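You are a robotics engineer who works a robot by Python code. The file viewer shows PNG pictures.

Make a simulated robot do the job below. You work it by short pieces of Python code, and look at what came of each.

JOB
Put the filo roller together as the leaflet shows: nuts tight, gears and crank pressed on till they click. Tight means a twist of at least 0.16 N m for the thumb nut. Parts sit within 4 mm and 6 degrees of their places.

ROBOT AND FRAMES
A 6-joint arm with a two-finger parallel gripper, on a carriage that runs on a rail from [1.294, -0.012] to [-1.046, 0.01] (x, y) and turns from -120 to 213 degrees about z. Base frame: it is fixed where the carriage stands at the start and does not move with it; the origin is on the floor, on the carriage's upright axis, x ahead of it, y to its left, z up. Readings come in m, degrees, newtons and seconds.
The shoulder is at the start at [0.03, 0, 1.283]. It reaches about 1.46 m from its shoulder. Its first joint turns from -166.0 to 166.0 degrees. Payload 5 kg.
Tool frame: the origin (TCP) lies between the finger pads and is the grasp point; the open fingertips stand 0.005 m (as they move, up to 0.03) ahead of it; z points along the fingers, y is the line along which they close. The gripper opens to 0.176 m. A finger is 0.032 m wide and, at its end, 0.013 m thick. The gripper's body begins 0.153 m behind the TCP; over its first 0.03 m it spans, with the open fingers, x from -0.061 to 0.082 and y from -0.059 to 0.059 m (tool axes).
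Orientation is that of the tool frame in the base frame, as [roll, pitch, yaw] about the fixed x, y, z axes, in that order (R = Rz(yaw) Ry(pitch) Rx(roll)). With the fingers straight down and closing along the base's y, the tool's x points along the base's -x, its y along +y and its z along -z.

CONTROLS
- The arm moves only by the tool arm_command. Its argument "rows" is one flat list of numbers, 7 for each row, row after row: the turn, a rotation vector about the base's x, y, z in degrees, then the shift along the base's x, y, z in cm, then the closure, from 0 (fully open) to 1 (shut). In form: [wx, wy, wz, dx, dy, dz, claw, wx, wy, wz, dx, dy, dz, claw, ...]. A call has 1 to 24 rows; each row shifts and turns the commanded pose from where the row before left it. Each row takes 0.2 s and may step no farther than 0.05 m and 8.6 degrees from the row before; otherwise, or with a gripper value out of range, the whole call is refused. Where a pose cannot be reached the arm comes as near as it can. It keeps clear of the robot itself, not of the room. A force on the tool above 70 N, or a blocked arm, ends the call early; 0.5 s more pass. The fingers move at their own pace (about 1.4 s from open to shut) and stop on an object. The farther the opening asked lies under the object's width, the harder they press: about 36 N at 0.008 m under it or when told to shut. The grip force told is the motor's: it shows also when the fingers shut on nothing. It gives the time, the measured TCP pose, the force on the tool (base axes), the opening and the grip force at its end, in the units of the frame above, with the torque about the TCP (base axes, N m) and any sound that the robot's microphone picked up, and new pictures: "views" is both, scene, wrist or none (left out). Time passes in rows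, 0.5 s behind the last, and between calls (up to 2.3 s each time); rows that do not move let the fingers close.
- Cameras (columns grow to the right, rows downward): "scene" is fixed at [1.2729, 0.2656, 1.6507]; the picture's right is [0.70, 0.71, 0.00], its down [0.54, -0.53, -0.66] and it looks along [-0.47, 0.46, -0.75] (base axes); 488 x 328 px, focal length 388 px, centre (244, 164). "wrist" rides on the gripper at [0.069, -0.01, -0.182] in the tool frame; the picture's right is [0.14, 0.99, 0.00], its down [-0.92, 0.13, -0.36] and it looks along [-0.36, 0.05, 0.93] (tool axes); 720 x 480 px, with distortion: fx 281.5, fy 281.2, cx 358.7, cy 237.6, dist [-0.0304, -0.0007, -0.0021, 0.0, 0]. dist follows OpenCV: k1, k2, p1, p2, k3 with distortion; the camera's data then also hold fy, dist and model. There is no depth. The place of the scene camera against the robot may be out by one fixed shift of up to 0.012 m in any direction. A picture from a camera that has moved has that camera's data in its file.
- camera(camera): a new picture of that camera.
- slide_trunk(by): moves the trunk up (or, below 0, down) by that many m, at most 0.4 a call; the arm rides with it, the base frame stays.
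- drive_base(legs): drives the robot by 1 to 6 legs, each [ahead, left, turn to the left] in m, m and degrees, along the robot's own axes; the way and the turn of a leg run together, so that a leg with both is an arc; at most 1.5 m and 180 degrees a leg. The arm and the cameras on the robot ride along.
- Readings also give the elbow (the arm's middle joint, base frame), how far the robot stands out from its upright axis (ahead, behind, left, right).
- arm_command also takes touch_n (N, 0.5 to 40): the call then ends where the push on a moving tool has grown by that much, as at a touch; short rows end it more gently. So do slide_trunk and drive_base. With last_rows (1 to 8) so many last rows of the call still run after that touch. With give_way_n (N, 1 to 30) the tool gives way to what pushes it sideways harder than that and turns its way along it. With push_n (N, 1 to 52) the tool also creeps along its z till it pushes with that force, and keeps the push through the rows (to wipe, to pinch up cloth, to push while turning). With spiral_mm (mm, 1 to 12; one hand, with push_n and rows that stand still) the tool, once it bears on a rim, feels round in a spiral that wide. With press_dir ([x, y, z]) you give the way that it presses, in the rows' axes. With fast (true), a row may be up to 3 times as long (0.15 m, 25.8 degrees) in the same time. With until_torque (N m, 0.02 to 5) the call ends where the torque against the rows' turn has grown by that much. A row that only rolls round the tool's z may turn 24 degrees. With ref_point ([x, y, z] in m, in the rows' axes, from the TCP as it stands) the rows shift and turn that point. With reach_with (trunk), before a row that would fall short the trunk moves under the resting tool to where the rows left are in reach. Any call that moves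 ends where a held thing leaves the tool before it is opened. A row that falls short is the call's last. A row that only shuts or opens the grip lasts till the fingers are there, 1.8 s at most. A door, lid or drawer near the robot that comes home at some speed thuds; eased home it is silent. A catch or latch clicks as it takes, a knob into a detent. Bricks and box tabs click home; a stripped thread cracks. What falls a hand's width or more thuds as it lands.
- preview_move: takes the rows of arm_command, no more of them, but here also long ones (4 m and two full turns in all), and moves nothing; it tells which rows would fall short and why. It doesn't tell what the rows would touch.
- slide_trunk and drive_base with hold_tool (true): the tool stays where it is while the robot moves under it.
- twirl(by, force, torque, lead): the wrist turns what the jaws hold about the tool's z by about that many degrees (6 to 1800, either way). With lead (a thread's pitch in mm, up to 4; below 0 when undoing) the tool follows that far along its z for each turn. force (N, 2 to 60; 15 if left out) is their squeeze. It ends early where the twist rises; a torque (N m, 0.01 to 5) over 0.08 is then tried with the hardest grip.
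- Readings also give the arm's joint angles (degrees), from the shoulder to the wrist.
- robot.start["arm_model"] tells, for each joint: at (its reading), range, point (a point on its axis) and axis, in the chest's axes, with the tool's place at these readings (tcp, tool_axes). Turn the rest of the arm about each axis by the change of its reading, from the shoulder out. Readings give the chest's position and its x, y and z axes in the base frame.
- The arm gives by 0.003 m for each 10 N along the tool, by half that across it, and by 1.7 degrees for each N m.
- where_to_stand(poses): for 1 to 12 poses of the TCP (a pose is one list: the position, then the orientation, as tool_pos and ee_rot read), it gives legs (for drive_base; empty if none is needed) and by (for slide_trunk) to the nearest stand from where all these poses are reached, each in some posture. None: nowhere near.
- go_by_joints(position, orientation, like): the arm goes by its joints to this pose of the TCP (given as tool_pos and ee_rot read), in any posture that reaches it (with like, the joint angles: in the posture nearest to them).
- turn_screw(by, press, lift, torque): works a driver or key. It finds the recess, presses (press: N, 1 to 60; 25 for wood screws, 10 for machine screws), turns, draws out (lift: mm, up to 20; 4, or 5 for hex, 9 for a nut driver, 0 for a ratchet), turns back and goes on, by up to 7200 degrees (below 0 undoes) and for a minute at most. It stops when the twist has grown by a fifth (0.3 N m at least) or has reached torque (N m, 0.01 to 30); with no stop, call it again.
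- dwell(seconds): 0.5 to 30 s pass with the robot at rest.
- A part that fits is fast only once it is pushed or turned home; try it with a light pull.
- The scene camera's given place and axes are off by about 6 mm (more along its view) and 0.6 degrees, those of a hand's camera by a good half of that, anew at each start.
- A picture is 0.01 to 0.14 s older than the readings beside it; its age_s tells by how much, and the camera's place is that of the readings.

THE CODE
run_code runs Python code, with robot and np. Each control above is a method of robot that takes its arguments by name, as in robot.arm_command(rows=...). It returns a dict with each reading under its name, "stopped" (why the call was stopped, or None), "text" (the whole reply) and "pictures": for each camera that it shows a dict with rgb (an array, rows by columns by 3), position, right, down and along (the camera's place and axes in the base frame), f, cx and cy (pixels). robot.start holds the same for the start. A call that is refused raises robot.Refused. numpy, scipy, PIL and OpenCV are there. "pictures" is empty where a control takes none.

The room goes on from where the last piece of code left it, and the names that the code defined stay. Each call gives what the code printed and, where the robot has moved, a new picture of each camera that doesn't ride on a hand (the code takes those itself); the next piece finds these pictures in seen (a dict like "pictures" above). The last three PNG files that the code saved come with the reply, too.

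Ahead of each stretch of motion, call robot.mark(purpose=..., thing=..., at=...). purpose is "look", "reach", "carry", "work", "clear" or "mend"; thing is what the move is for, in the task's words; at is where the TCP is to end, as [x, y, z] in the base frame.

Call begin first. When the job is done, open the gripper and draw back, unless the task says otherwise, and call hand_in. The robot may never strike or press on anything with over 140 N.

Request:
begin()

```text
The code runs in /workdir/runs/start0.
time: 0.0
tool_pos: [0.5715, 0.4917, 1.1358]
ee_rot: [-180.0, 0.0, -180.0]
contact_force: [-0.2, 0.3, 0.7]
torque: [0.02, 0.0, -0.04]
width: 0.1759
grip_force: 0.0
joint angles: [-42.3, 33.5, 0.0, 106.7, 0.0, 39.9, 42.3]
elbow: [0.3252, 0.2656, 1.8007]
trunk travel left (down, up): [-0.25, 0.1]
robot x, y, heading: [0.0006, -0.0007, 0.2]
stands out: [1.525, 1.277, 0.612, 0.247]
chest position: [-0.0, 0.0003, 1.2829]
chest axes: [[1.0, 0.0, 0.0], [0.0, 1.0, 0.0], [0.0, 0.0, 1.0]]
at 0 s; pictures: scene
```

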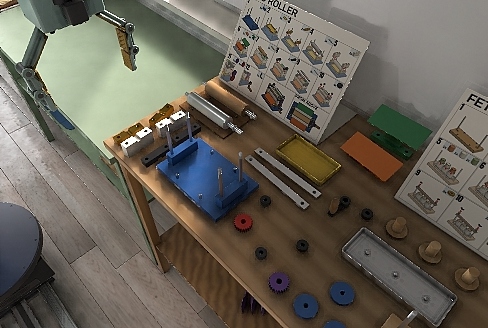

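```python
import numpy as np, cv2, os
from PIL import Image
print(robot.start.keys())
for k,v in robot.start.items():
    if k not in('pictures','text'): print(k,v)
r=robot.camera(camera='scene')
print(r.keys(), r['text'])
p=r['pictures']['scene']
print({k:v for k,v in p.items() if k!='rgb'})
Image.fromarray(p['rgb']).resize((1464,984),Image.LANCZOS).save('s.png')
r=robot.camera(camera='wrist')
p=r['pictures']['wrist']
print({k:v for k,v in p.items() if k!='rgb'})
Image.fromarray(p['rgb']).resize((1440,960),Image.LANCZOS).save('w.png')
```

```text
dict_keys(['stopped', 'text', 'time', 'tool_pos', 'ee_rot', 'contact_force', 'torque', 'width', 'grip_force', 'joint angles', 'elbow', 'trunk travel left (down, up)', 'robot x, y, heading', 'stands out', 'chest position', 'chest axes', 'pictures', 'arm_model'])
stopped None
time 0.0
tool_pos [0.5715, 0.4917, 1.1358]
ee_rot [-180.0, 0.0, -180.0]
contact_force [-0.2, 0.3, 0.7]
torque [0.02, 0.0, -0.04]
width 0.1759
grip_force 0.0
joint angles [-42.3, 33.5, 0.0, 106.7, 0.0, 39.9, 42.3]
elbow [0.3252, 0.2656, 1.8007]
trunk travel left (down, up) [-0.25, 0.1]
robot x, y, heading [0.0006, -0.0007, 0.2]
stands out [1.525, 1.277, 0.612, 0.247]
chest position [-0.0, 0.0003, 1.2829]
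chest axes [[1.0, 0.0, 0.0], [0.0, 1.0, 0.0], [0.0, 0.0, 1.0]]
arm_model {'at': [-42.26, 33.45, 0.0, 106.66, 0.0, 39.88, 42.26], 'range': [[-164.0, 164.0], [-84.0, 118.0], [0.0, 0.0], [2.0, 147.0], [-164.0, 164.0], [-115.0, 115.0], [-172.0, 172.0]], 'point': [[0.03, 0.0, -0.178], [0.03, 0.0, 0.0], [0.1095, 0.0723, 0.1626], [0.3228, 0.2661, 0.5172], [0.4198, 0.3542, 0.4305], [0.5716, 0.4922, 0.1851], [0.5716, 0.4922, 0.1151]], 'axis': [[0.0, 0.0, -1.0], [-0.6726, 0.74, 0.0], [0.0, 0.0, 0.0], [-0.6726, 0.74, 0.0], [0.4745, 0.4313, -0.7674], [-0.6726, 0.74, 0.0], [0.0001, 0.0, -1.0]], 'slides': [False, False, False, False, False, False, False], 'tcp': [0.5716, 0.4922, -0.1479], 'tool_axes': [[-1.0, -0.0001, -0.0001], [-0.0001, 1.0, 0.0], [0.0001, 0.0, -1.0]]}
dict_keys(['stopped', 'text', 'taken', 'pictures']) taken
{'position': array([1.2729, 0.2656, 1.6507]), 'right': array([0.6993, 0.7148, 0.    ]), 'down': array([ 0.5388, -0.5271, -0.6572]), 'along': array([-0.4698,  0.4596, -0.7537]), 'f': 387.6, 'cx': 244.0, 'cy': 164.0, 'age_s': 0.029}
{'position': array([0.5044, 0.4826, 1.3164]), 'right': array([-1.384e-01,  9.904e-01, -7.000e-04]), 'down': array([0.9229, 0.1292, 0.3627]), 'along': array([ 0.3593,  0.0496, -0.9319]), 'f': 281.5, 'cx': 358.7, 'cy': 237.6, 'fy': 281.2, 'dist': array([-0.0304, -0.0007, -0.0021,  0.    ,  0.    ]), 'model': 'radial', 'age_s': 0.036}
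at 0 s; pictures: s.png, w.png
```

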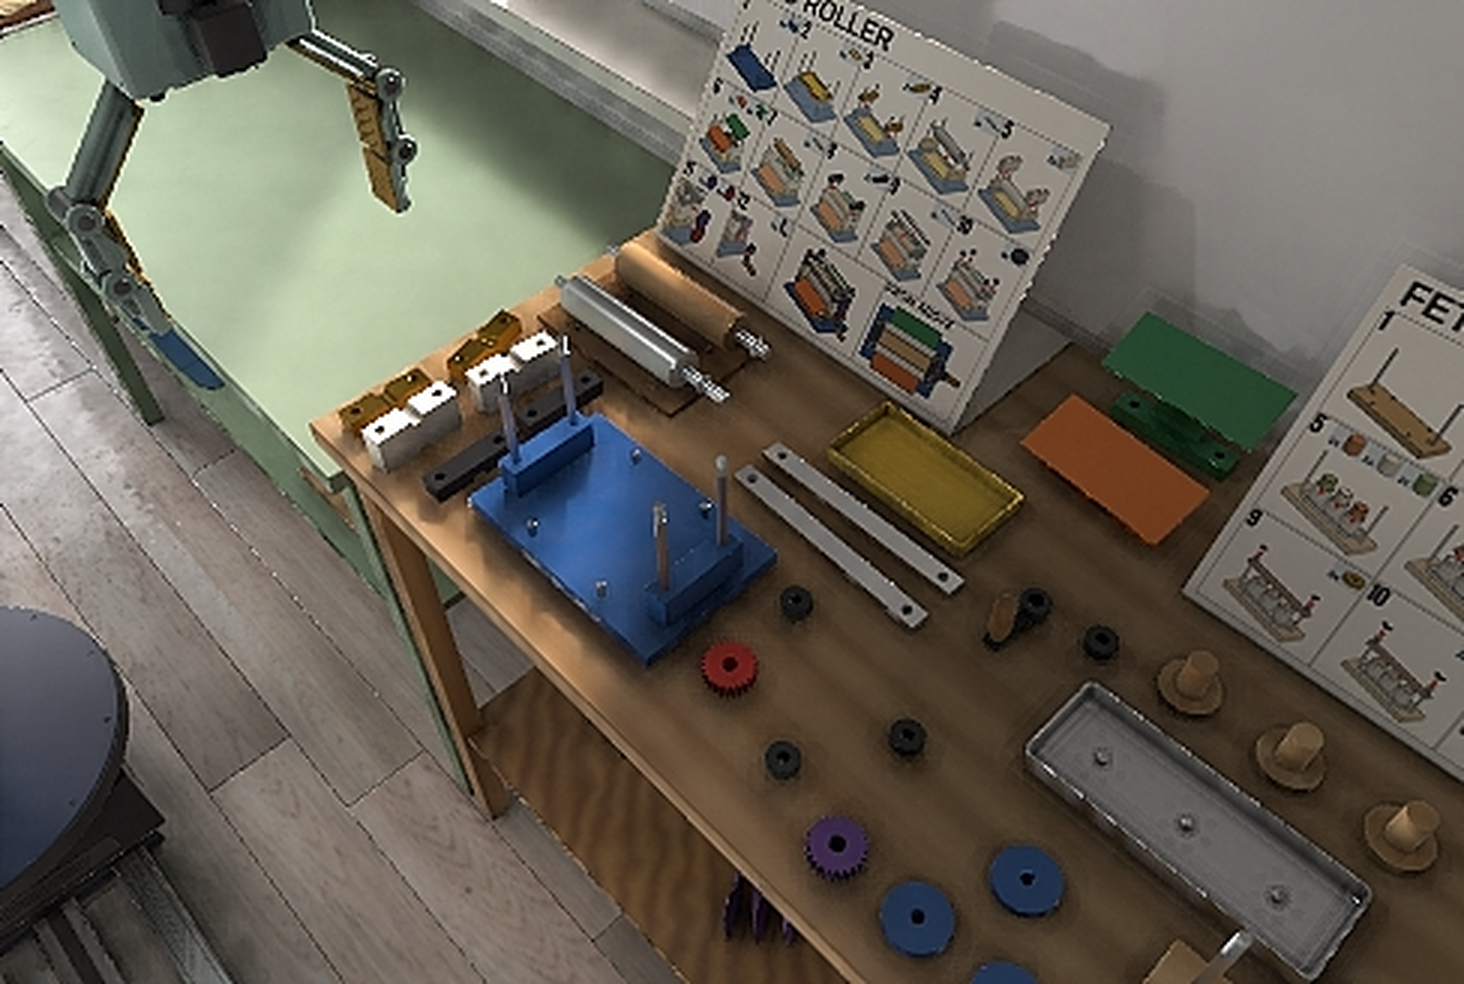

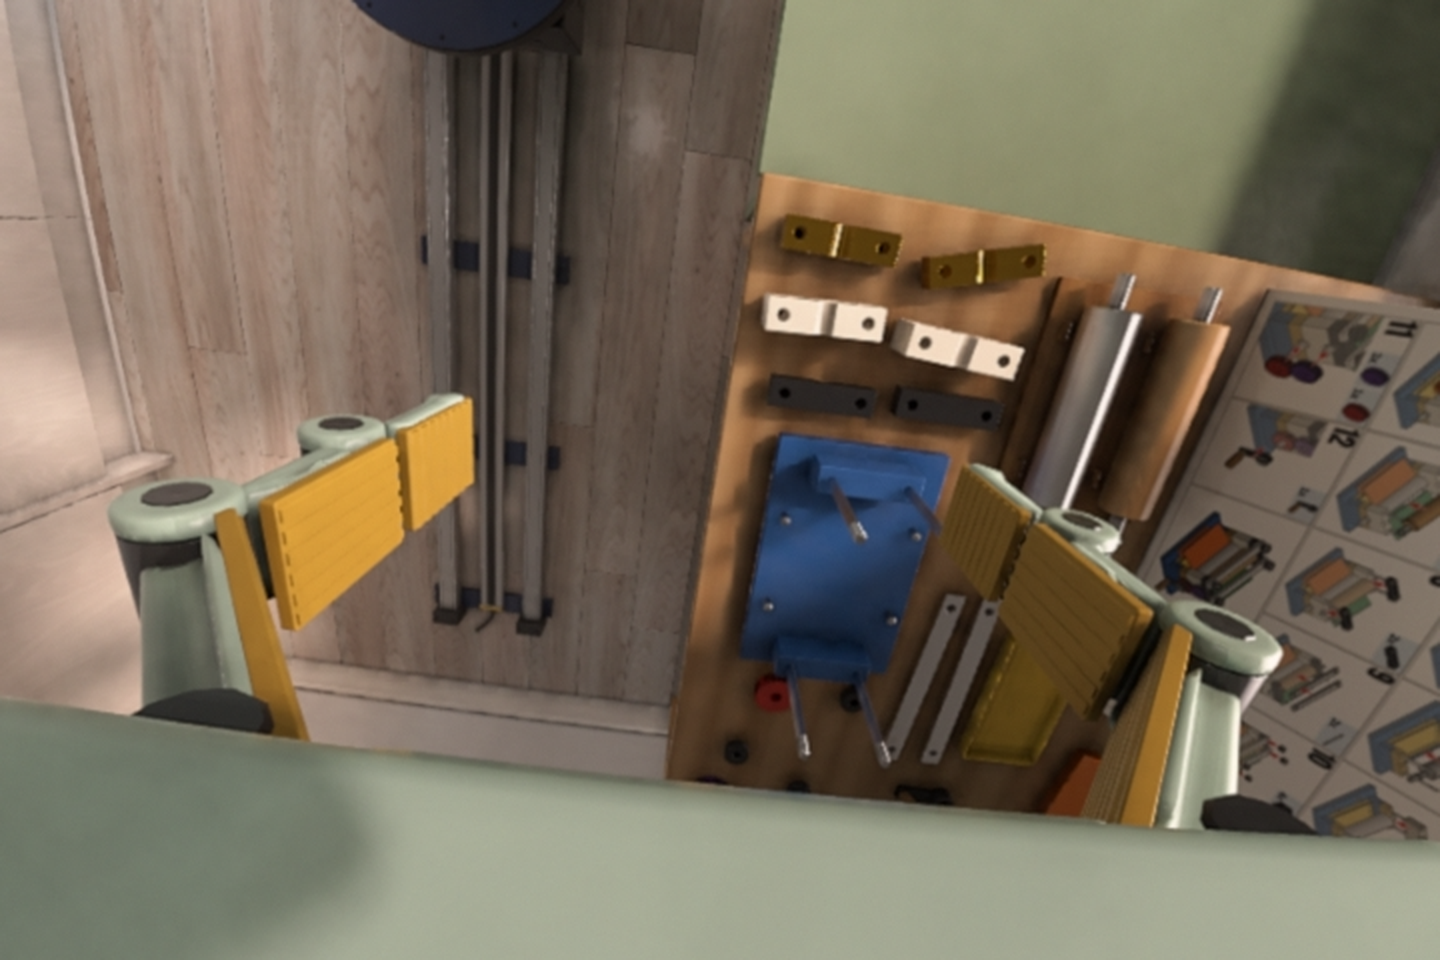

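```python
from scipy.spatial.transform import Rotation as Rot
from scipy.optimize import least_squares
import pickle
PICS={}
def snap(cam='wrist',name=None,n=3):
    ims=[]
    for i in range(n):
        p=robot.camera(camera=cam)['pictures'][cam]
        ims.append(p['rgb'].astype(np.float32))
    p=dict(p); p['rgb']=np.clip(np.mean(ims,0)+.5,0,255).astype(np.uint8)
    if name: PICS[name]=p; pickle.dump(PICS,open('pics.pkl','wb'))
    return p
def Rc(p): return np.array([p['right'],p['down'],p['along']],float)
def Kof(p): return np.array([[p['f'],0,p['cx']],[0,p.get('fy',p['f']),p['cy']],[0,0,1.]])
def Dof(p): return np.array(p.get('dist',np.zeros(5)),float)
def ray(p,uv):
    x=cv2.undistortPoints(np.array([[uv]],float),Kof(p),Dof(p))[0,0]
    d=Rc(p).T@np.array([x[0],x[1],1]); return np.array(p['position'],float),d/np.linalg.norm(d)
def proj(p,X):
    X=np.atleast_2d(np.array(X,float)); Xc=(X-p['position'])@Rc(p).T
    uv,_=cv2.projectPoints(Xc,np.zeros(3),np.zeros(3),Kof(p),Dof(p)); return uv[:,0,:].squeeze()
def onz(p,uv,z):
    o,d=ray(p,uv); return o+d*(z-o[2])/d[2]
def tri(*obs):
    A=np.zeros((3,3));b=np.zeros(3);rs=[]
    for p,uv in obs:
        o,d=ray(p,uv);M=np.eye(3)-np.outer(d,d);A+=M;b+=M@o;rs.append((o,M))
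    X=np.linalg.solve(A,b); return X,[round(float(np.linalg.norm(M@(X-o)))*1000,1) for o,M in rs]
def crop(p,x0,y0,x1,y1,s,fn,grid=True,gain=1.0,gamma=1.0):
    im=p['rgb'][y0:y1,x0:x1].astype(np.float32)/255
    im=(np.clip(im*gain,0,1)**gamma*255).astype(np.uint8)
    im=cv2.resize(im,None,fx=s,fy=s,interpolation=cv2.INTER_CUBIC)
    if grid:
        st=10 if s>=6 else 20 if s>=3 else 50
        for x in range((x0//st+1)*st,x1,st):
            u=int((x-x0+.5)*s); cv2.line(im,(u,0),(u,8),(255,255,0),1); cv2.putText(im,str(x),(u-12,20),0,.4,(255,255,0),1)
        for y in range((y0//st+1)*st,y1,st):
            v=int((y-y0+.5)*s); cv2.line(im,(0,v),(8,v),(255,255,0),1); cv2.putText(im,str(y),(10,v+4),0,.4,(255,255,0),1)
    Image.fromarray(im).save(fn)
S0=snap('scene','S0',8); W0=snap('wrist','W0',8)
def s3(u,v): return ((u+.5)/3-.5,(v+.5)/3-.5)
def w2(u,v): return ((u+.5)/2-.5,(v+.5)/2-.5)
for nm,a,b in [('tablecorner',(311,424),(764,174)),('base c',(468,499),(781,435)),('base c2',(648,659),(742,657)),('red',(730,664),(775,698)),('nut',(783,757),(738,751)),('leaf bl',(660,236),(1268,291)),('stud',(660,508),(805,755)),('stud',(721,460),(886,763)),('strap',(906,609),(892,750))]:
    print(nm,tri((S0,s3(*a)),(W0,w2(*b))))
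crop(S0,210,0,380,150,8,'a.png',False,1.4)
crop(W0,560,130,720,430,4,'b.png',False,1.5)
```

```text
tablecorner (array([0.4467223 , 0.51256511, 0.870662  ]), [5.9, 5.9])
base c (array([0.63304216, 0.55868745, 0.87753946]), [6.9, 6.9])
base c2 (array([0.86425984, 0.56332329, 0.87085277]), [7.4, 7.4])
red (array([0.91270976, 0.60586659, 0.86946403]), [8.4, 8.4])
nut (array([0.996109  , 0.5802238 , 0.86378666]), [7.9, 7.9])
leaf bl (array([0.46294728, 0.93630718, 0.86147554]), [13.9, 13.9])
stud (array([0.84370569, 0.60346388, 1.0029484 ]), [7.8, 7.8])
stud (array([0.84275381, 0.66644898, 1.00464848]), [8.3, 8.3])
strap (array([0.97453739, 0.74809249, 0.86342719]), [9.2, 9.2])
at 0 s; pictures: a.png, b.png
```

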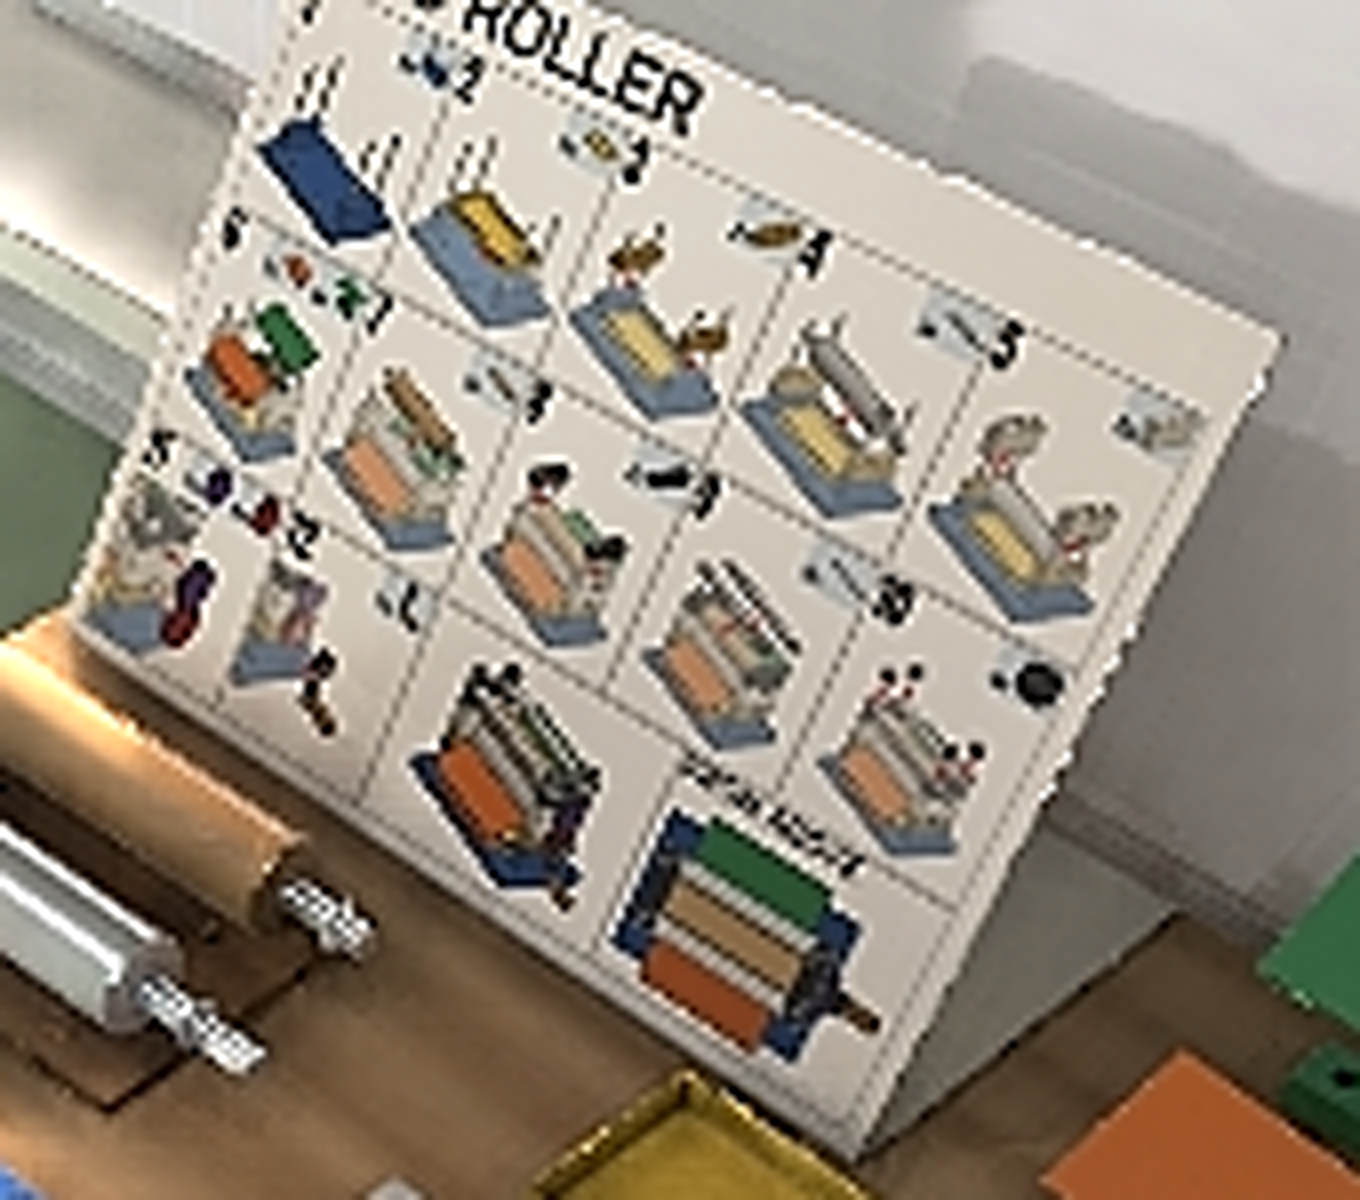

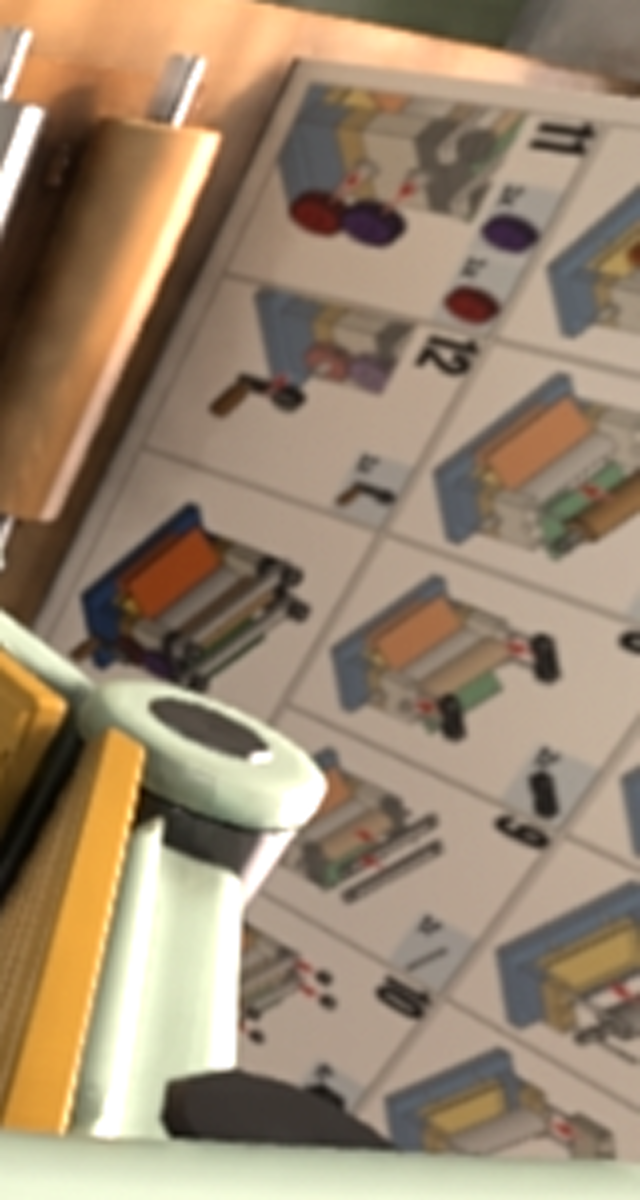

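```python
for nm,a,z in [('leaf bl',(660,236),.86),('leaf br',(953,433),.86),('leaf back',(1072,342),.86),('tray',(925,475),.87),('orange',(1113,470),.91),('green',(1198,380),.91),('greenfoot',(1133,403),.87),('greenfoot2',(1220,457),.87),('crank',(1035,600),.875),('crankh',(1003,600),.91),('nut',(1100,640),.87),('nut',(906,735),.87),('nut',(796,601),.87),('nut',(783,757),.87),('purple',(837,845),.87),('red',(730,664),.87),('wood',(680,290),.89),('steel',(627,330),.89),('leaf2 bl',(1185,592),.86),('brass',(385,400),.88)]:
    print(nm,onz(S0,s3(*a),z).round(3))
# leaflet top right: assume same x as bottom right
o,d=ray(S0,s3(1110,125)); x=onz(S0,s3(953,433),.86)[0]; print(o+d*(x-o[0])/d[0])
crop(S0,320,90,450,230,8,'a.png',False,1.6)
crop(S0,100,70,280,230,7,'b.png',False,1.3)
```

```text
leaf bl [0.451 0.956 0.86 ]
leaf br [0.872 0.949 0.86 ]
leaf back [0.876 1.137 0.86 ]
tray [0.892 0.881 0.87 ]
orange [1.021 0.969 0.91 ]
green [1.013 1.121 0.91 ]
greenfoot [0.972 1.095 0.87 ]
greenfoot2 [1.067 1.091 0.87 ]
crank [1.046 0.834 0.875]
crankh [1.038 0.791 0.91 ]
nut [1.104 0.843 0.87 ]
nut [1.051 0.666 0.87 ]
nut [0.907 0.696 0.87 ]
nut [0.998 0.586 0.87 ]
purple [1.073 0.564 0.87 ]
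red [0.913 0.615 0.87 ]
wood [0.564 0.884 0.89 ]
steel [0.573 0.804 0.89 ]
leaf2 bl [1.124 0.942 0.86 ]
brass [0.479 0.582 0.88 ]
[0.87161693 1.09822429 1.12123098]
at 0 s; pictures: a.png, b.png
```

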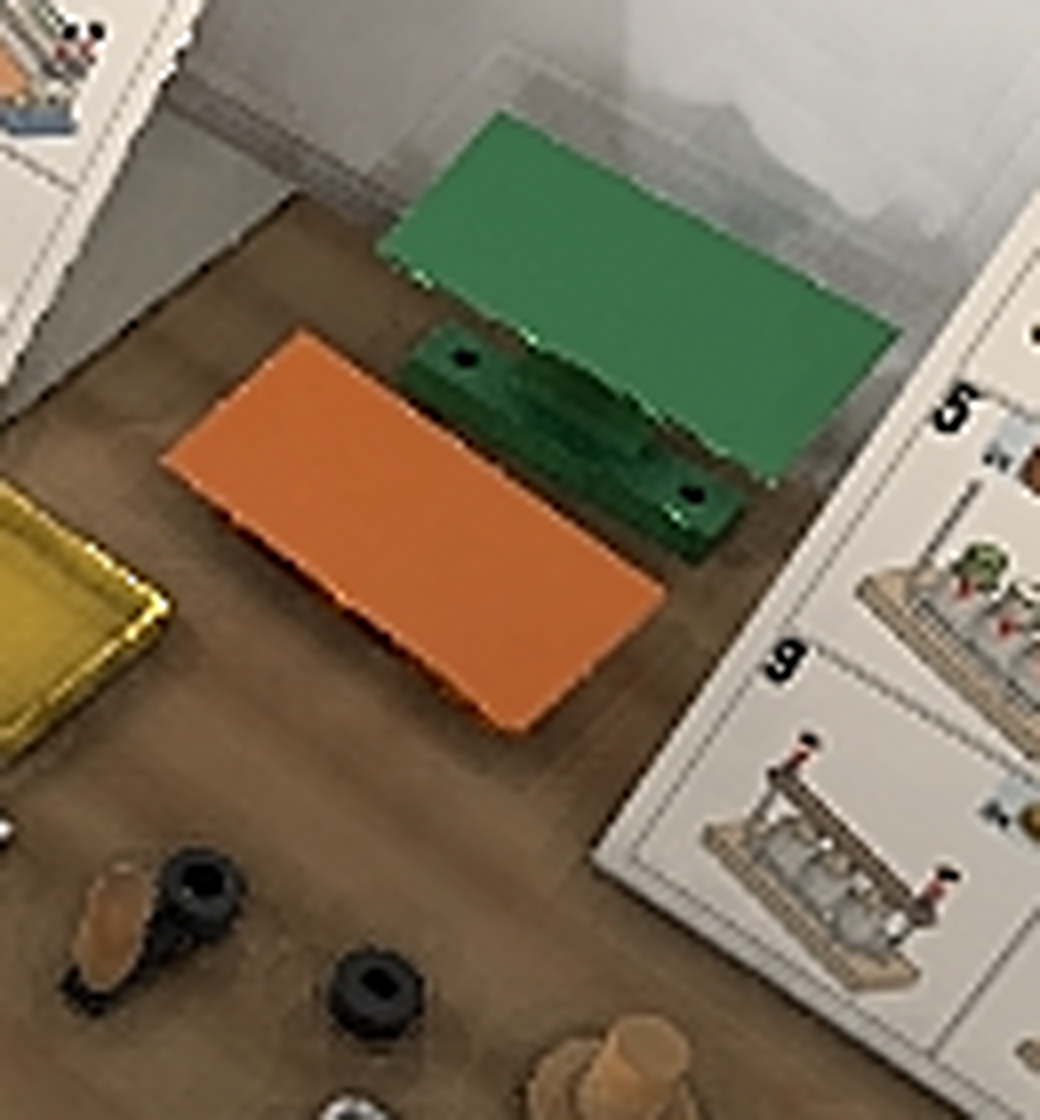

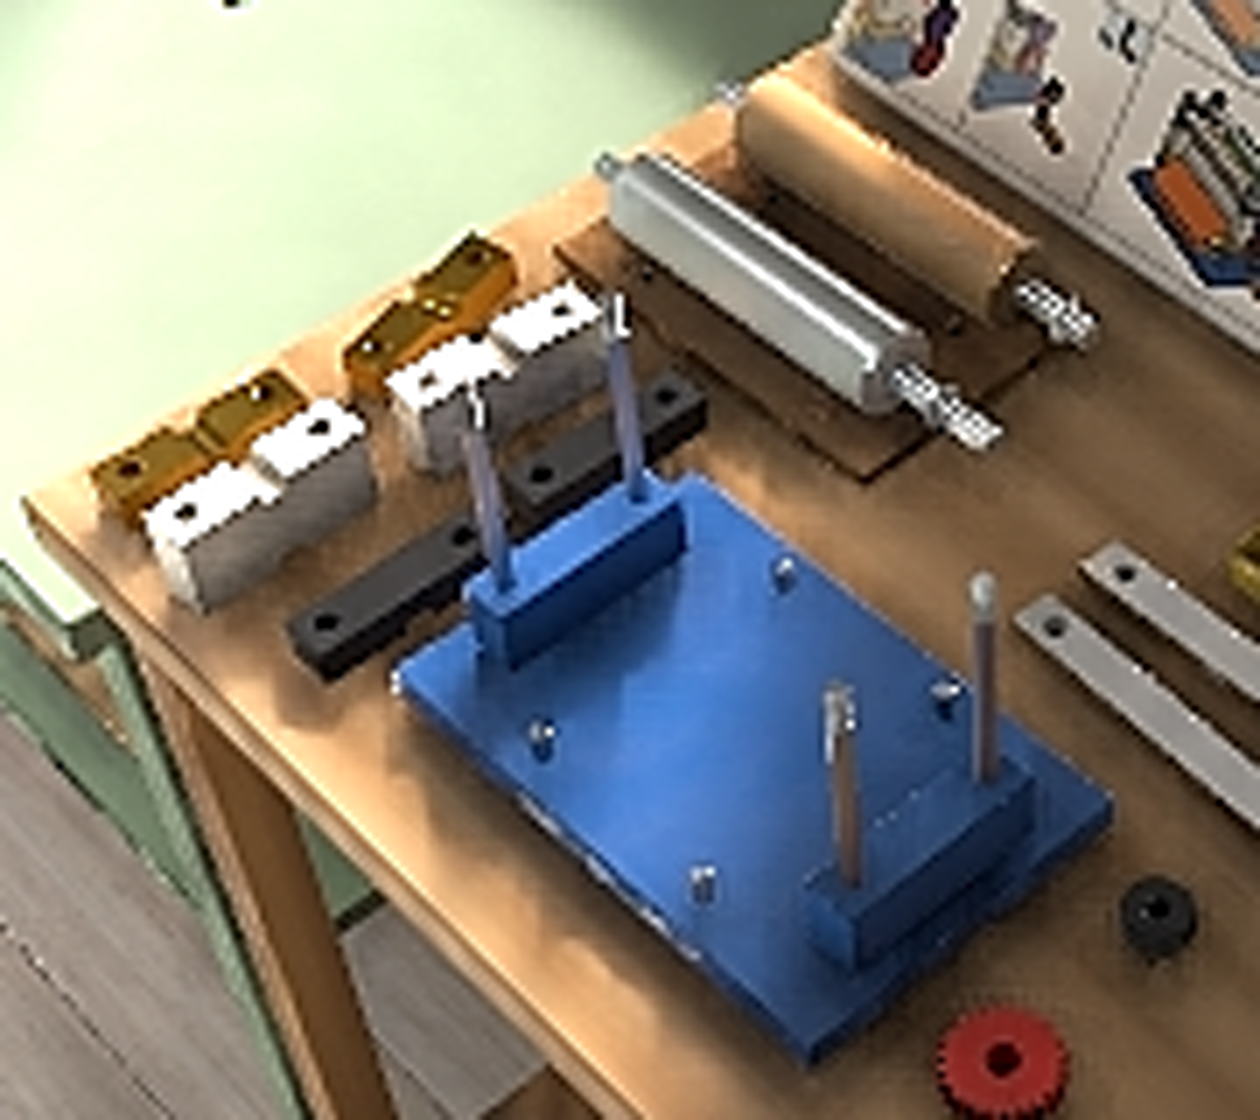

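```python
poses=[[1.015,1.10,.93,180,0,180],[.47,.58,.87,180,0,180],[.56,.88,.89,180,0,180],[1.015,1.10,1.05,180,0,180],[.75,.63,1.05,180,0,180],[1.1,.84,.87,180,0,180]]
r=robot.where_to_stand(poses=poses); print(r['text'])
ST={}
def upd(r):
    global LAST
    LAST=r
    if 'tool_pos' in r:
        ST['p']=np.array(r['tool_pos'],float); ST['R']=Rot.from_euler('xyz',r['ee_rot'],degrees=True); ST['w']=r['width']
    return r
upd(robot.start); ST['claw']=0.
def show(r):
    print('t',r.get('time'),'stop',r['stopped'],'pos',r['tool_pos'],'rot',r['ee_rot'],'F',r['contact_force'],'T',r['torque'],'w',r['width'],'g',r['grip_force'],'J',r['joint angles'])
    known=('time','tool_pos','ee_rot','contact_force','torque','width','grip_force','joint angles','elbow','trunk travel','robot x','stands out','chest')
    for l in r['text'].split('\n'):
        if not l.startswith(known): print('   |',l)
R0=Rot.from_euler('xyz',[180,0,180],degrees=True)
def ori(yaw=0,tx=0,ty=0):
    # fingers down, tool x = -base x at yaw 0; then tilt about base x, y
    return Rot.from_euler('y',ty,degrees=True)*Rot.from_euler('x',tx,degrees=True)*Rot.from_euler('z',yaw,degrees=True)*R0
def claw(w): return float(np.clip(1-w/0.176,0,1))
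print(ori(0,50).as_matrix().round(2))
```

```text
legs: None
by: None
[[-1.    0.    0.  ]
 [ 0.    0.64  0.77]
 [ 0.    0.77 -0.64]]
at 0 s; pictures: scene
```

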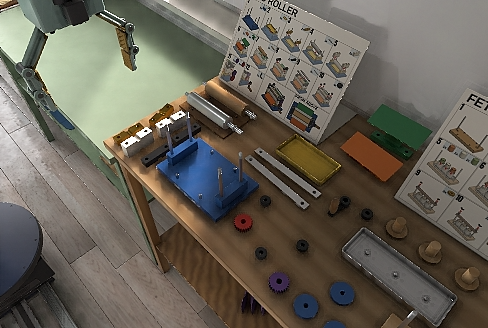

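```python
for q in poses+[[1.015,1.05,.93,180,0,180],[1.015,1.08,.93,180,0,180],[1.02,.97,.93,180,0,180]]:
    print(q,robot.where_to_stand(poses=[q])['text'].replace('\n',' '))
AM=robot.start['arm_model']
def fk(q,chest=(0,0,1.283),head=0):
    T=np.eye(4); pts=[]
    for i in range(7):
        a=np.array(AM['axis'][i]);p=np.array(AM['point'][i])
        pts.append((T@np.r_[p,1])[:3])
        if np.linalg.norm(a)<.5: continue
        R=Rot.from_rotvec(a/np.linalg.norm(a)*np.radians(q[i]-AM['at'][i])).as_matrix()
        M=np.eye(4);M[:3,:3]=R;M[:3,3]=p-R@p;T=T@M
    H=Rot.from_euler('z',head,degrees=True).as_matrix()
    P=H@(T@np.r_[AM['tcp'],1])[:3]+chest; R=H@T[:3,:3]@np.array(AM['tool_axes']).T
    return P,R,np.array(pts)@H.T+chest
def ik(P,R,q0,chest,head=0):
    idx=[0,1,3,4,5,6]; lo=np.array(AM['range'])[idx,0];hi=np.array(AM['range'])[idx,1]
    def full(x): q=np.zeros(7);q[idx]=x;return q
    def f(x):
        p,r,_=fk(full(x),chest,head); return np.r_[(p-P)*1000,Rot.from_matrix(r@R.as_matrix().T).as_rotvec()*300]
    s=least_squares(f,np.clip(np.array(q0,float)[idx],lo+.1,hi-.1),bounds=(lo,hi)); return full(s.x).round(1),round(float(np.linalg.norm(s.fun)),1)
for bx in(.75,.85,.95):
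  for q in poses: print(bx,q[:3],ik(np.array(q[:3]),R0,[-90,40,0,90,0,50,90],np.array([bx,0,1.283])))
```

```text
[1.015, 1.1, 0.93, 180, 0, 180] legs: None by: None
[0.47, 0.58, 0.87, 180, 0, 180] legs: [] by: 0.0
[0.56, 0.88, 0.89, 180, 0, 180] legs: [[0.3679, -0.0035, 0.0]] by: 0.0
[1.015, 1.1, 1.05, 180, 0, 180] legs: None by: None
[0.75, 0.63, 1.05, 180, 0, 180] legs: [[0.0841, -0.0008, 0.0]] by: 0.0
[1.1, 0.84, 0.87, 180, 0, 180] legs: [[0.7591, -0.0071, 0.0]] by: 0.0
[1.015, 1.05, 0.93, 180, 0, 180] legs: [[0.8894, -0.0084, 0.0]] by: 0.0
[1.015, 1.08, 0.93, 180, 0, 180] legs: [[0.9091, -0.0085, 0.0], [0.0, 0.0, 60.0]] by: 0.0
[1.02, 0.97, 0.93, 180, 0, 180] legs: [[0.7591, -0.0071, 0.0]] by: 0.0
0.75 [1.015, 1.1, 0.93] (array([-77.9,  87.1,   0. ,   9.4,   0. ,  83.4,  77.9]), 0.8)
0.75 [0.47, 0.58, 0.87] (array([-118.1,   50.8,    0. ,  119.2,    0. ,   10. ,  118.1]), 0.0)
0.75 [0.56, 0.88, 0.89] (array([-104. ,   60. ,    0. ,   82.5,    0. ,   37.5,  104. ]), 0.0)
0.75 [1.015, 1.1, 1.05] (array([-77.9,  80.9,   0. ,   9.4,   0. ,  89.1,  77.9]), 3.7)
0.75 [0.75, 0.63, 1.05] (array([-92.7,  34.1,   0. , 122.3,   0. ,  23.6,  92.7]), 0.0)
0.75 [1.1, 0.84, 0.87] (array([-69.1,  60.9,   0. ,  83.7,   0. ,  35.5,  69.1]), 0.0)
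0.85 [1.015, 1.1, 0.93] (array([-83. ,  79. ,   0. ,  28.6,   0. ,  72.4,  83. ]), 0.0)
0.85 [0.47, 0.58, 0.87] (array([-125.3,   52.3,    0. ,  112.2,    0. ,   15.4,  125.2]), 0.0)
0.85 [0.56, 0.88, 0.89] (array([-110. ,   61.9,    0. ,   77.2,    0. ,   40.9,  110. ]), 0.0)
0.85 [1.015, 1.1, 1.05] (array([-83. ,  74.1,   0. ,  25.7,   0. ,  80.3,  83. ]), 0.0)
0.85 [0.75, 0.63, 1.05] (array([-101.7,   34.6,    0. ,  120.7,    0. ,   24.6,  101.7]), 0.0)
0.85 [1.1, 0.84, 0.87] (array([-75.3,  59.1,   0. ,  88.8,   0. ,  32. ,  75.3]), 0.0)
0.95 [1.015, 1.1, 0.93] (array([-88.2,  77.2,   0. ,  33. ,   0. ,  69.8,  88.2]), 0.0)
0.95 [0.47, 0.58, 0.87] (array([-131.3,   54.6,    0. ,  103.6,    0. ,   21.9,  131.3]), 0.0)
0.95 [0.56, 0.88, 0.89] (array([-115.5,   64.8,    0. ,   69.5,    0. ,   45.7,  115.5]), 0.0)
0.95 [1.015, 1.1, 1.05] (array([-88.2,  72. ,   0. ,  30.6,   0. ,  77.4,  88.2]), 0.0)
0.95 [0.75, 0.63, 1.05] (array([-110. ,   36. ,    0. ,  117.2,    0. ,   26.9,  110. ]), 0.0)
0.95 [1.1, 0.84, 0.87] (array([-81.9,  58.1,   0. ,  92. ,   0. ,  29.9,  81.9]), 0.0)
at 0 s; pictures: scene
```

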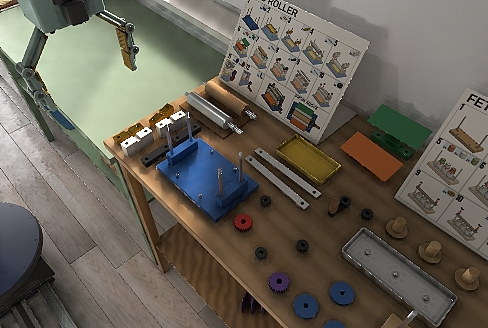

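```python
robot.mark(purpose='reach',thing='filo roller parts',at=[0.5715,0.4917,1.1358])
r=upd(robot.drive_base(legs=[[0.9,-0.0085,0]],hold_tool=True)); print(r['text'])
```

```text
time: 2.8
tool_pos: [0.573, 0.4939, 1.1362]
ee_rot: [-180.0, 0.1, -179.9]
contact_force: [-0.9, 0.2, -0.1]
torque: [-0.03, -0.02, -0.01]
width: 0.1759
grip_force: 0.0
joint angles: [-48.5, 29.0, 0.0, 116.3, -0.1, 34.7, 48.5]
elbow: [0.3702, 0.267, 1.8295]
trunk travel left (down, up): [-0.25, 0.1]
robot x, y, heading: [0.1043, -0.0002, -0.0]
stands out: [1.419, 1.383, 0.613, 0.247]
chest position: [0.1072, -0.0014, 1.2833]
chest axes: [[1.0, 0.0015, 0.0002], [-0.0015, 1.0, -0.0001], [-0.0002, 0.0001, 1.0]]
cut short: leg 1
at 3 s; pictures: scene
```

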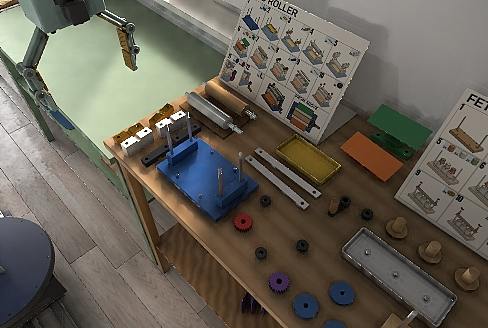

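```python
print({k:v for k,v in r.items() if k not in('pictures','text')})
print(robot.where_to_stand(poses=[[1.015,1.05,.93,180,0,180]])['text'])
print(robot.where_to_stand(poses=[[1.015,1.05,.93,180,0,180],[.47,.58,.87,180,0,180],[.56,.88,.89,180,0,180],[.75,.63,1.05,180,0,180]])['text'])
W1=snap('wrist','W1',4); Image.fromarray(W1['rgb']).resize((1440,960),Image.LANCZOS).save('w.png')
```

```text
{'stopped': None, 'time': 2.8, 'tool_pos': [0.573, 0.4939, 1.1362], 'ee_rot': [-180.0, 0.1, -179.9], 'contact_force': [-0.9, 0.2, -0.1], 'torque': [-0.03, -0.02, -0.01], 'width': 0.1759, 'grip_force': 0.0, 'joint angles': [-48.5, 29.0, 0.0, 116.3, -0.1, 34.7, 48.5], 'elbow': [0.3702, 0.267, 1.8295], 'trunk travel left (down, up)': [-0.25, 0.1], 'robot x, y, heading': [0.1043, -0.0002, -0.0], 'stands out': [1.419, 1.383, 0.613, 0.247], 'chest position': [0.1072, -0.0014, 1.2833], 'chest axes': [[1.0, 0.0015, 0.0002], [-0.0015, 1.0, -0.0001], [-0.0002, 0.0001, 1.0]], 'cut short': 'leg 1'}
legs: [[0.7499, -0.0084, 0.0]]
by: 0.0
legs: [[0.6667, -0.0075, 0.0], [0.0, 0.0, 30.0]]
by: 0.0
at 3 s; pictures: scene, w.png
```

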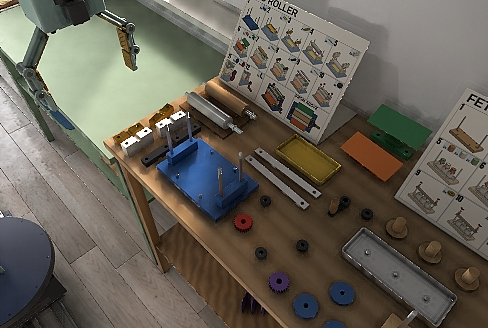

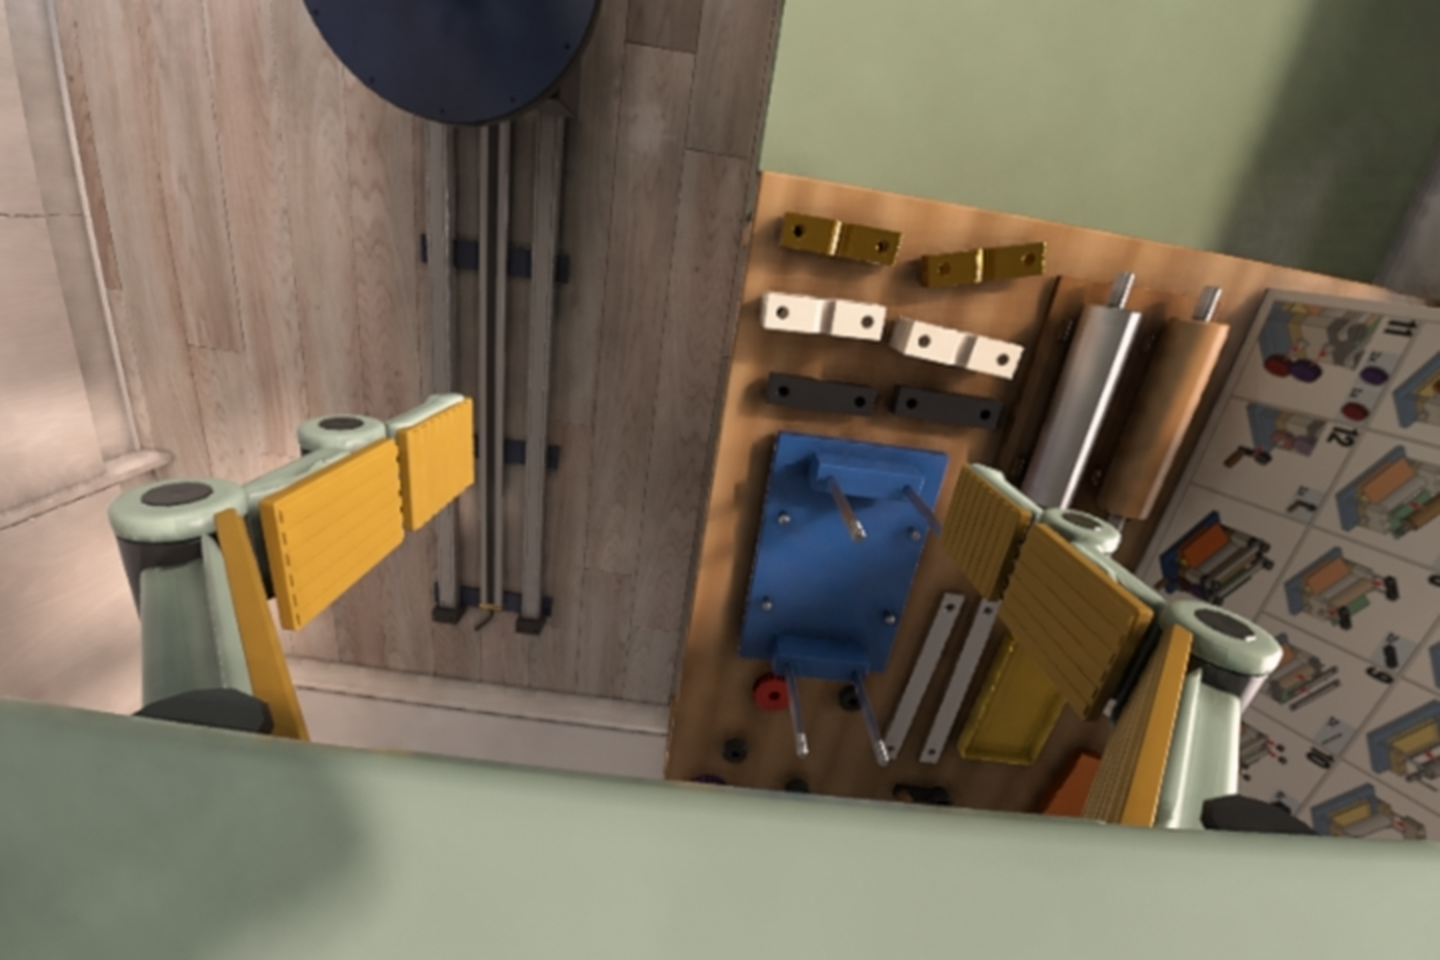

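```python
from scipy.spatial.transform import Slerp
def plan(wps,vmax=.04,wmax=7.,rnd=.03,tail=0,p0=None,Rs=None,vend=None):
    """wps: list of (pos, R or None, claw or None); gives rows along a rounded path"""
    P=[ST['p'] if p0 is None else np.array(p0,float)];RR=[ST['R'] if Rs is None else Rs];C=[ST['claw']]
    for w in wps:
        w=list(w)+[None]*(3-len(w))
        P.append(P[-1] if w[0] is None else np.array(w[0],float));RR.append(RR[-1] if w[1] is None else w[1]);C.append(C[-1] if w[2] is None else w[2])
    L=[max(np.linalg.norm(P[i+1]-P[i])/vmax,np.degrees((RR[i+1]*RR[i].inv()).magnitude())/wmax,1e-3) for i in range(len(P)-1)]
    S=np.r_[0,np.cumsum(L)];P=np.array(P);sl=Slerp(S,Rot.concatenate(RR))
    def pos(s):
        for i in range(1,len(P)-1):
            a=np.linalg.norm(P[i]-P[i-1]);b=np.linalg.norm(P[i+1]-P[i]);d=min(rnd,a/2,b/2)
            if d<1e-4: continue
            s0=S[i]-L[i-1]*d/a;s1=S[i]+L[i]*d/b
            if s0<s<s1:
                t=(s-s0)/(s1-s0);A=P[i]+(P[i-1]-P[i])*d/a;B=P[i]+(P[i+1]-P[i])*d/b
                return (1-t)**2*A+2*t*(1-t)*P[i]+t*t*B
        return np.array([np.interp(s,S,P[:,k]) for k in range(3)])
    n=1
    while True:
        v=np.minimum(1,np.minimum((np.arange(n)+1)*.4,(np.arange(n)[::-1]+1)*(vend or .3)))
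        if v.sum()>=S[-1]: break
        n+=1
    ss=np.minimum(np.cumsum(v)/v.sum()*S[-1],S[-1]);rows=[];pp=P[0];rp=RR[0]
    for s in ss:
        p=pos(s);r_=sl(s);rows.append(list(np.degrees((r_*rp.inv()).as_rotvec()))+list((p-pp)*100)+[float(np.interp(s,S,C))]);pp=p;rp=r_
    for i in range(tail): rows.append([0]*6+[C[-1]])
    return rows
def flat(rows): return [float(x) for r_ in rows for x in r_]
def run(rows,quiet=False,**kw):
    for i in range(0,len(rows),24):
        ch=rows[i:i+24]; r=upd(robot.arm_command(rows=flat(ch),**kw)); ST['claw']=ch[-1][6]
        if r['stopped']: break
    if not quiet: show(r)
    return r
def go(wps,vmax=.04,wmax=7.,rnd=.03,tail=0,vend=None,**kw): return run(plan(wps,vmax,wmax,rnd,tail,vend=vend),**kw)
def prev(wps,**kw):
    rows=plan(wps,**kw); print(len(rows),robot.preview_move(rows=flat(rows[:24]))['text'])
wp=[([.59,.78,1.12],ori(0,35)),([.60,.96,1.048],ori(0,50))]
prev(wp,rnd=.1)
robot.mark(purpose='look',thing='leaflet',at=[.60,.96,1.048])
r=go(wp,rnd=.1)
L1=snap('wrist','L1',8)
Image.fromarray(np.rot90(L1['rgb'])).resize((960,1440),Image.LANCZOS).save('w.png')
```

```text
15 every row is in reach
t 6.4 stop None pos [0.5996, 0.9579, 1.0487] rot [130.0, 0.0, 180.0] F [0.7, 0.3, 0.4] T [-0.09, 0.04, 0.06] w 0.1759 g 0.0 J [-56.6, 53.5, 0.0, 93.5, 113.7, 27.5, -49.2]
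   | joints allow a turn about the tool's z of: [220.0, -120.0]
at 6 s; pictures: scene, w.png
```

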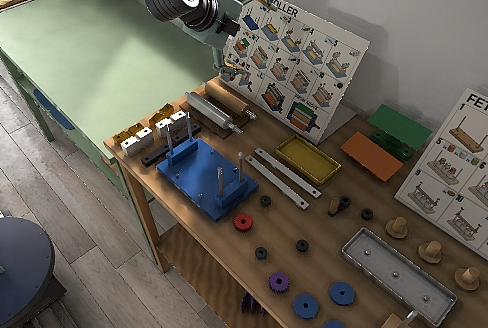

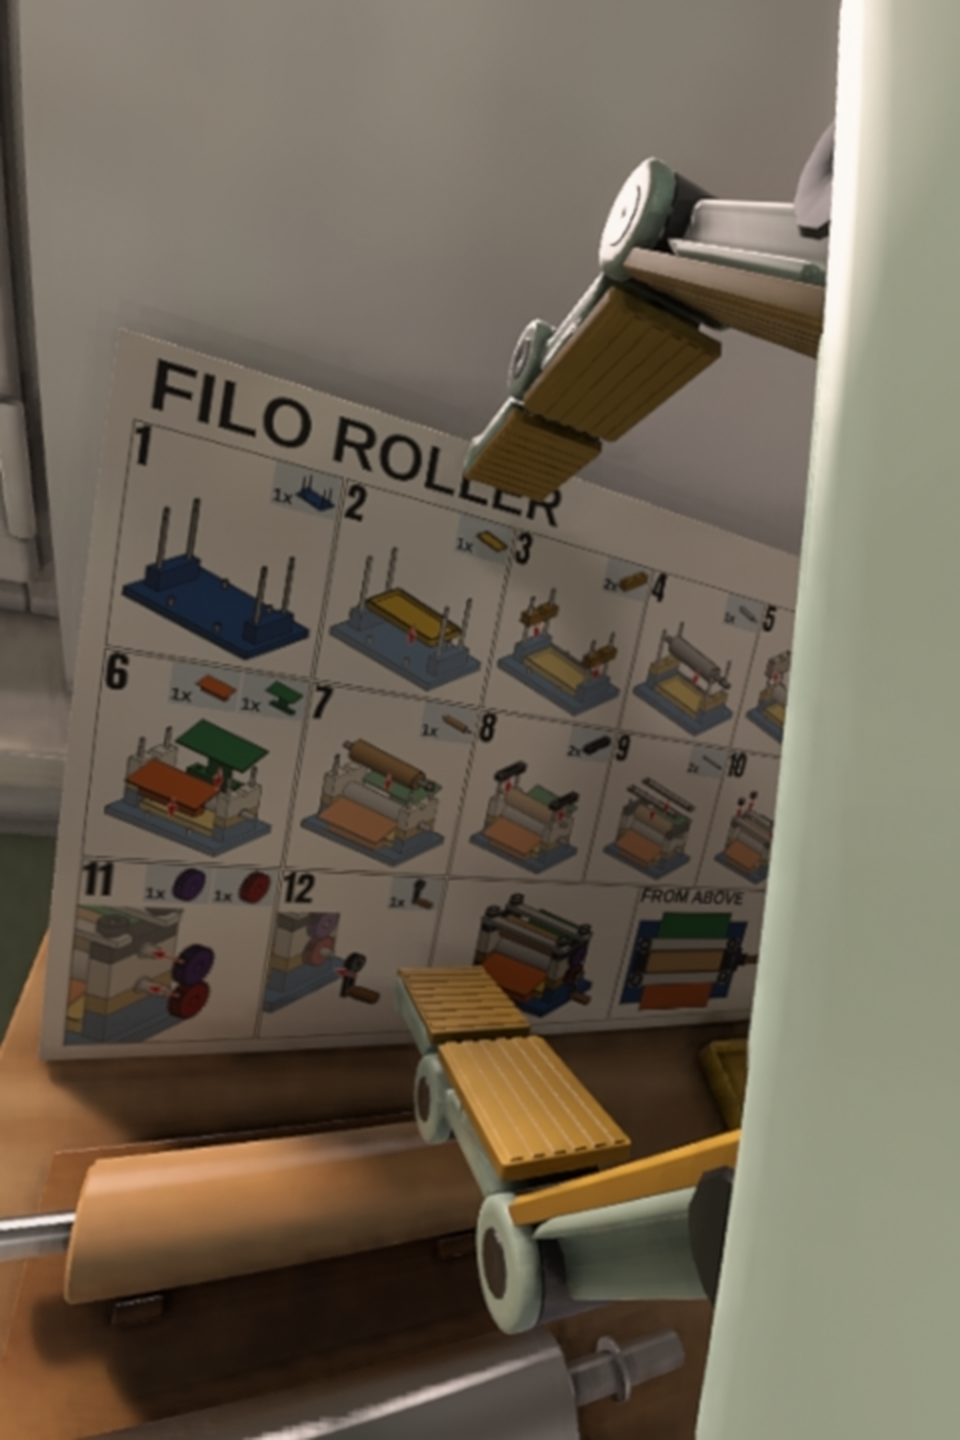

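```python
robot.mark(purpose='reach',thing='tray',at=[.85,.957,1.048])
r=upd(robot.drive_base(legs=[[0.25,-0.002,0]])); print(r['text'])
L2=snap('wrist','L2',8)
Image.fromarray(np.rot90(L2['rgb'])).resize((960,1440),Image.LANCZOS).save('w.png')
```

```text
time: 8.5
tool_pos: [0.854, 0.9562, 1.0474]
ee_rot: [130.0, -0.1, 179.7]
contact_force: [-0.2, -0.3, -0.4]
torque: [0.01, 0.01, 0.01]
width: 0.1759
grip_force: 0.0
joint angles: [-56.6, 53.6, 0.0, 93.5, 113.7, 27.5, -49.2]
elbow: [0.69, 0.4553, 1.6336]
trunk travel left (down, up): [-0.25, 0.1]
robot x, y, heading: [0.3583, -0.003, -0.3]
stands out: [1.168, 1.634, 1.027, 0.247]
chest position: [0.3576, -0.0023, 1.2825]
chest axes: [[1.0, -0.0019, 0.0], [0.0019, 1.0, 0.0], [0.0, 0.0, 1.0]]
at 8 s; pictures: scene, w.png
```

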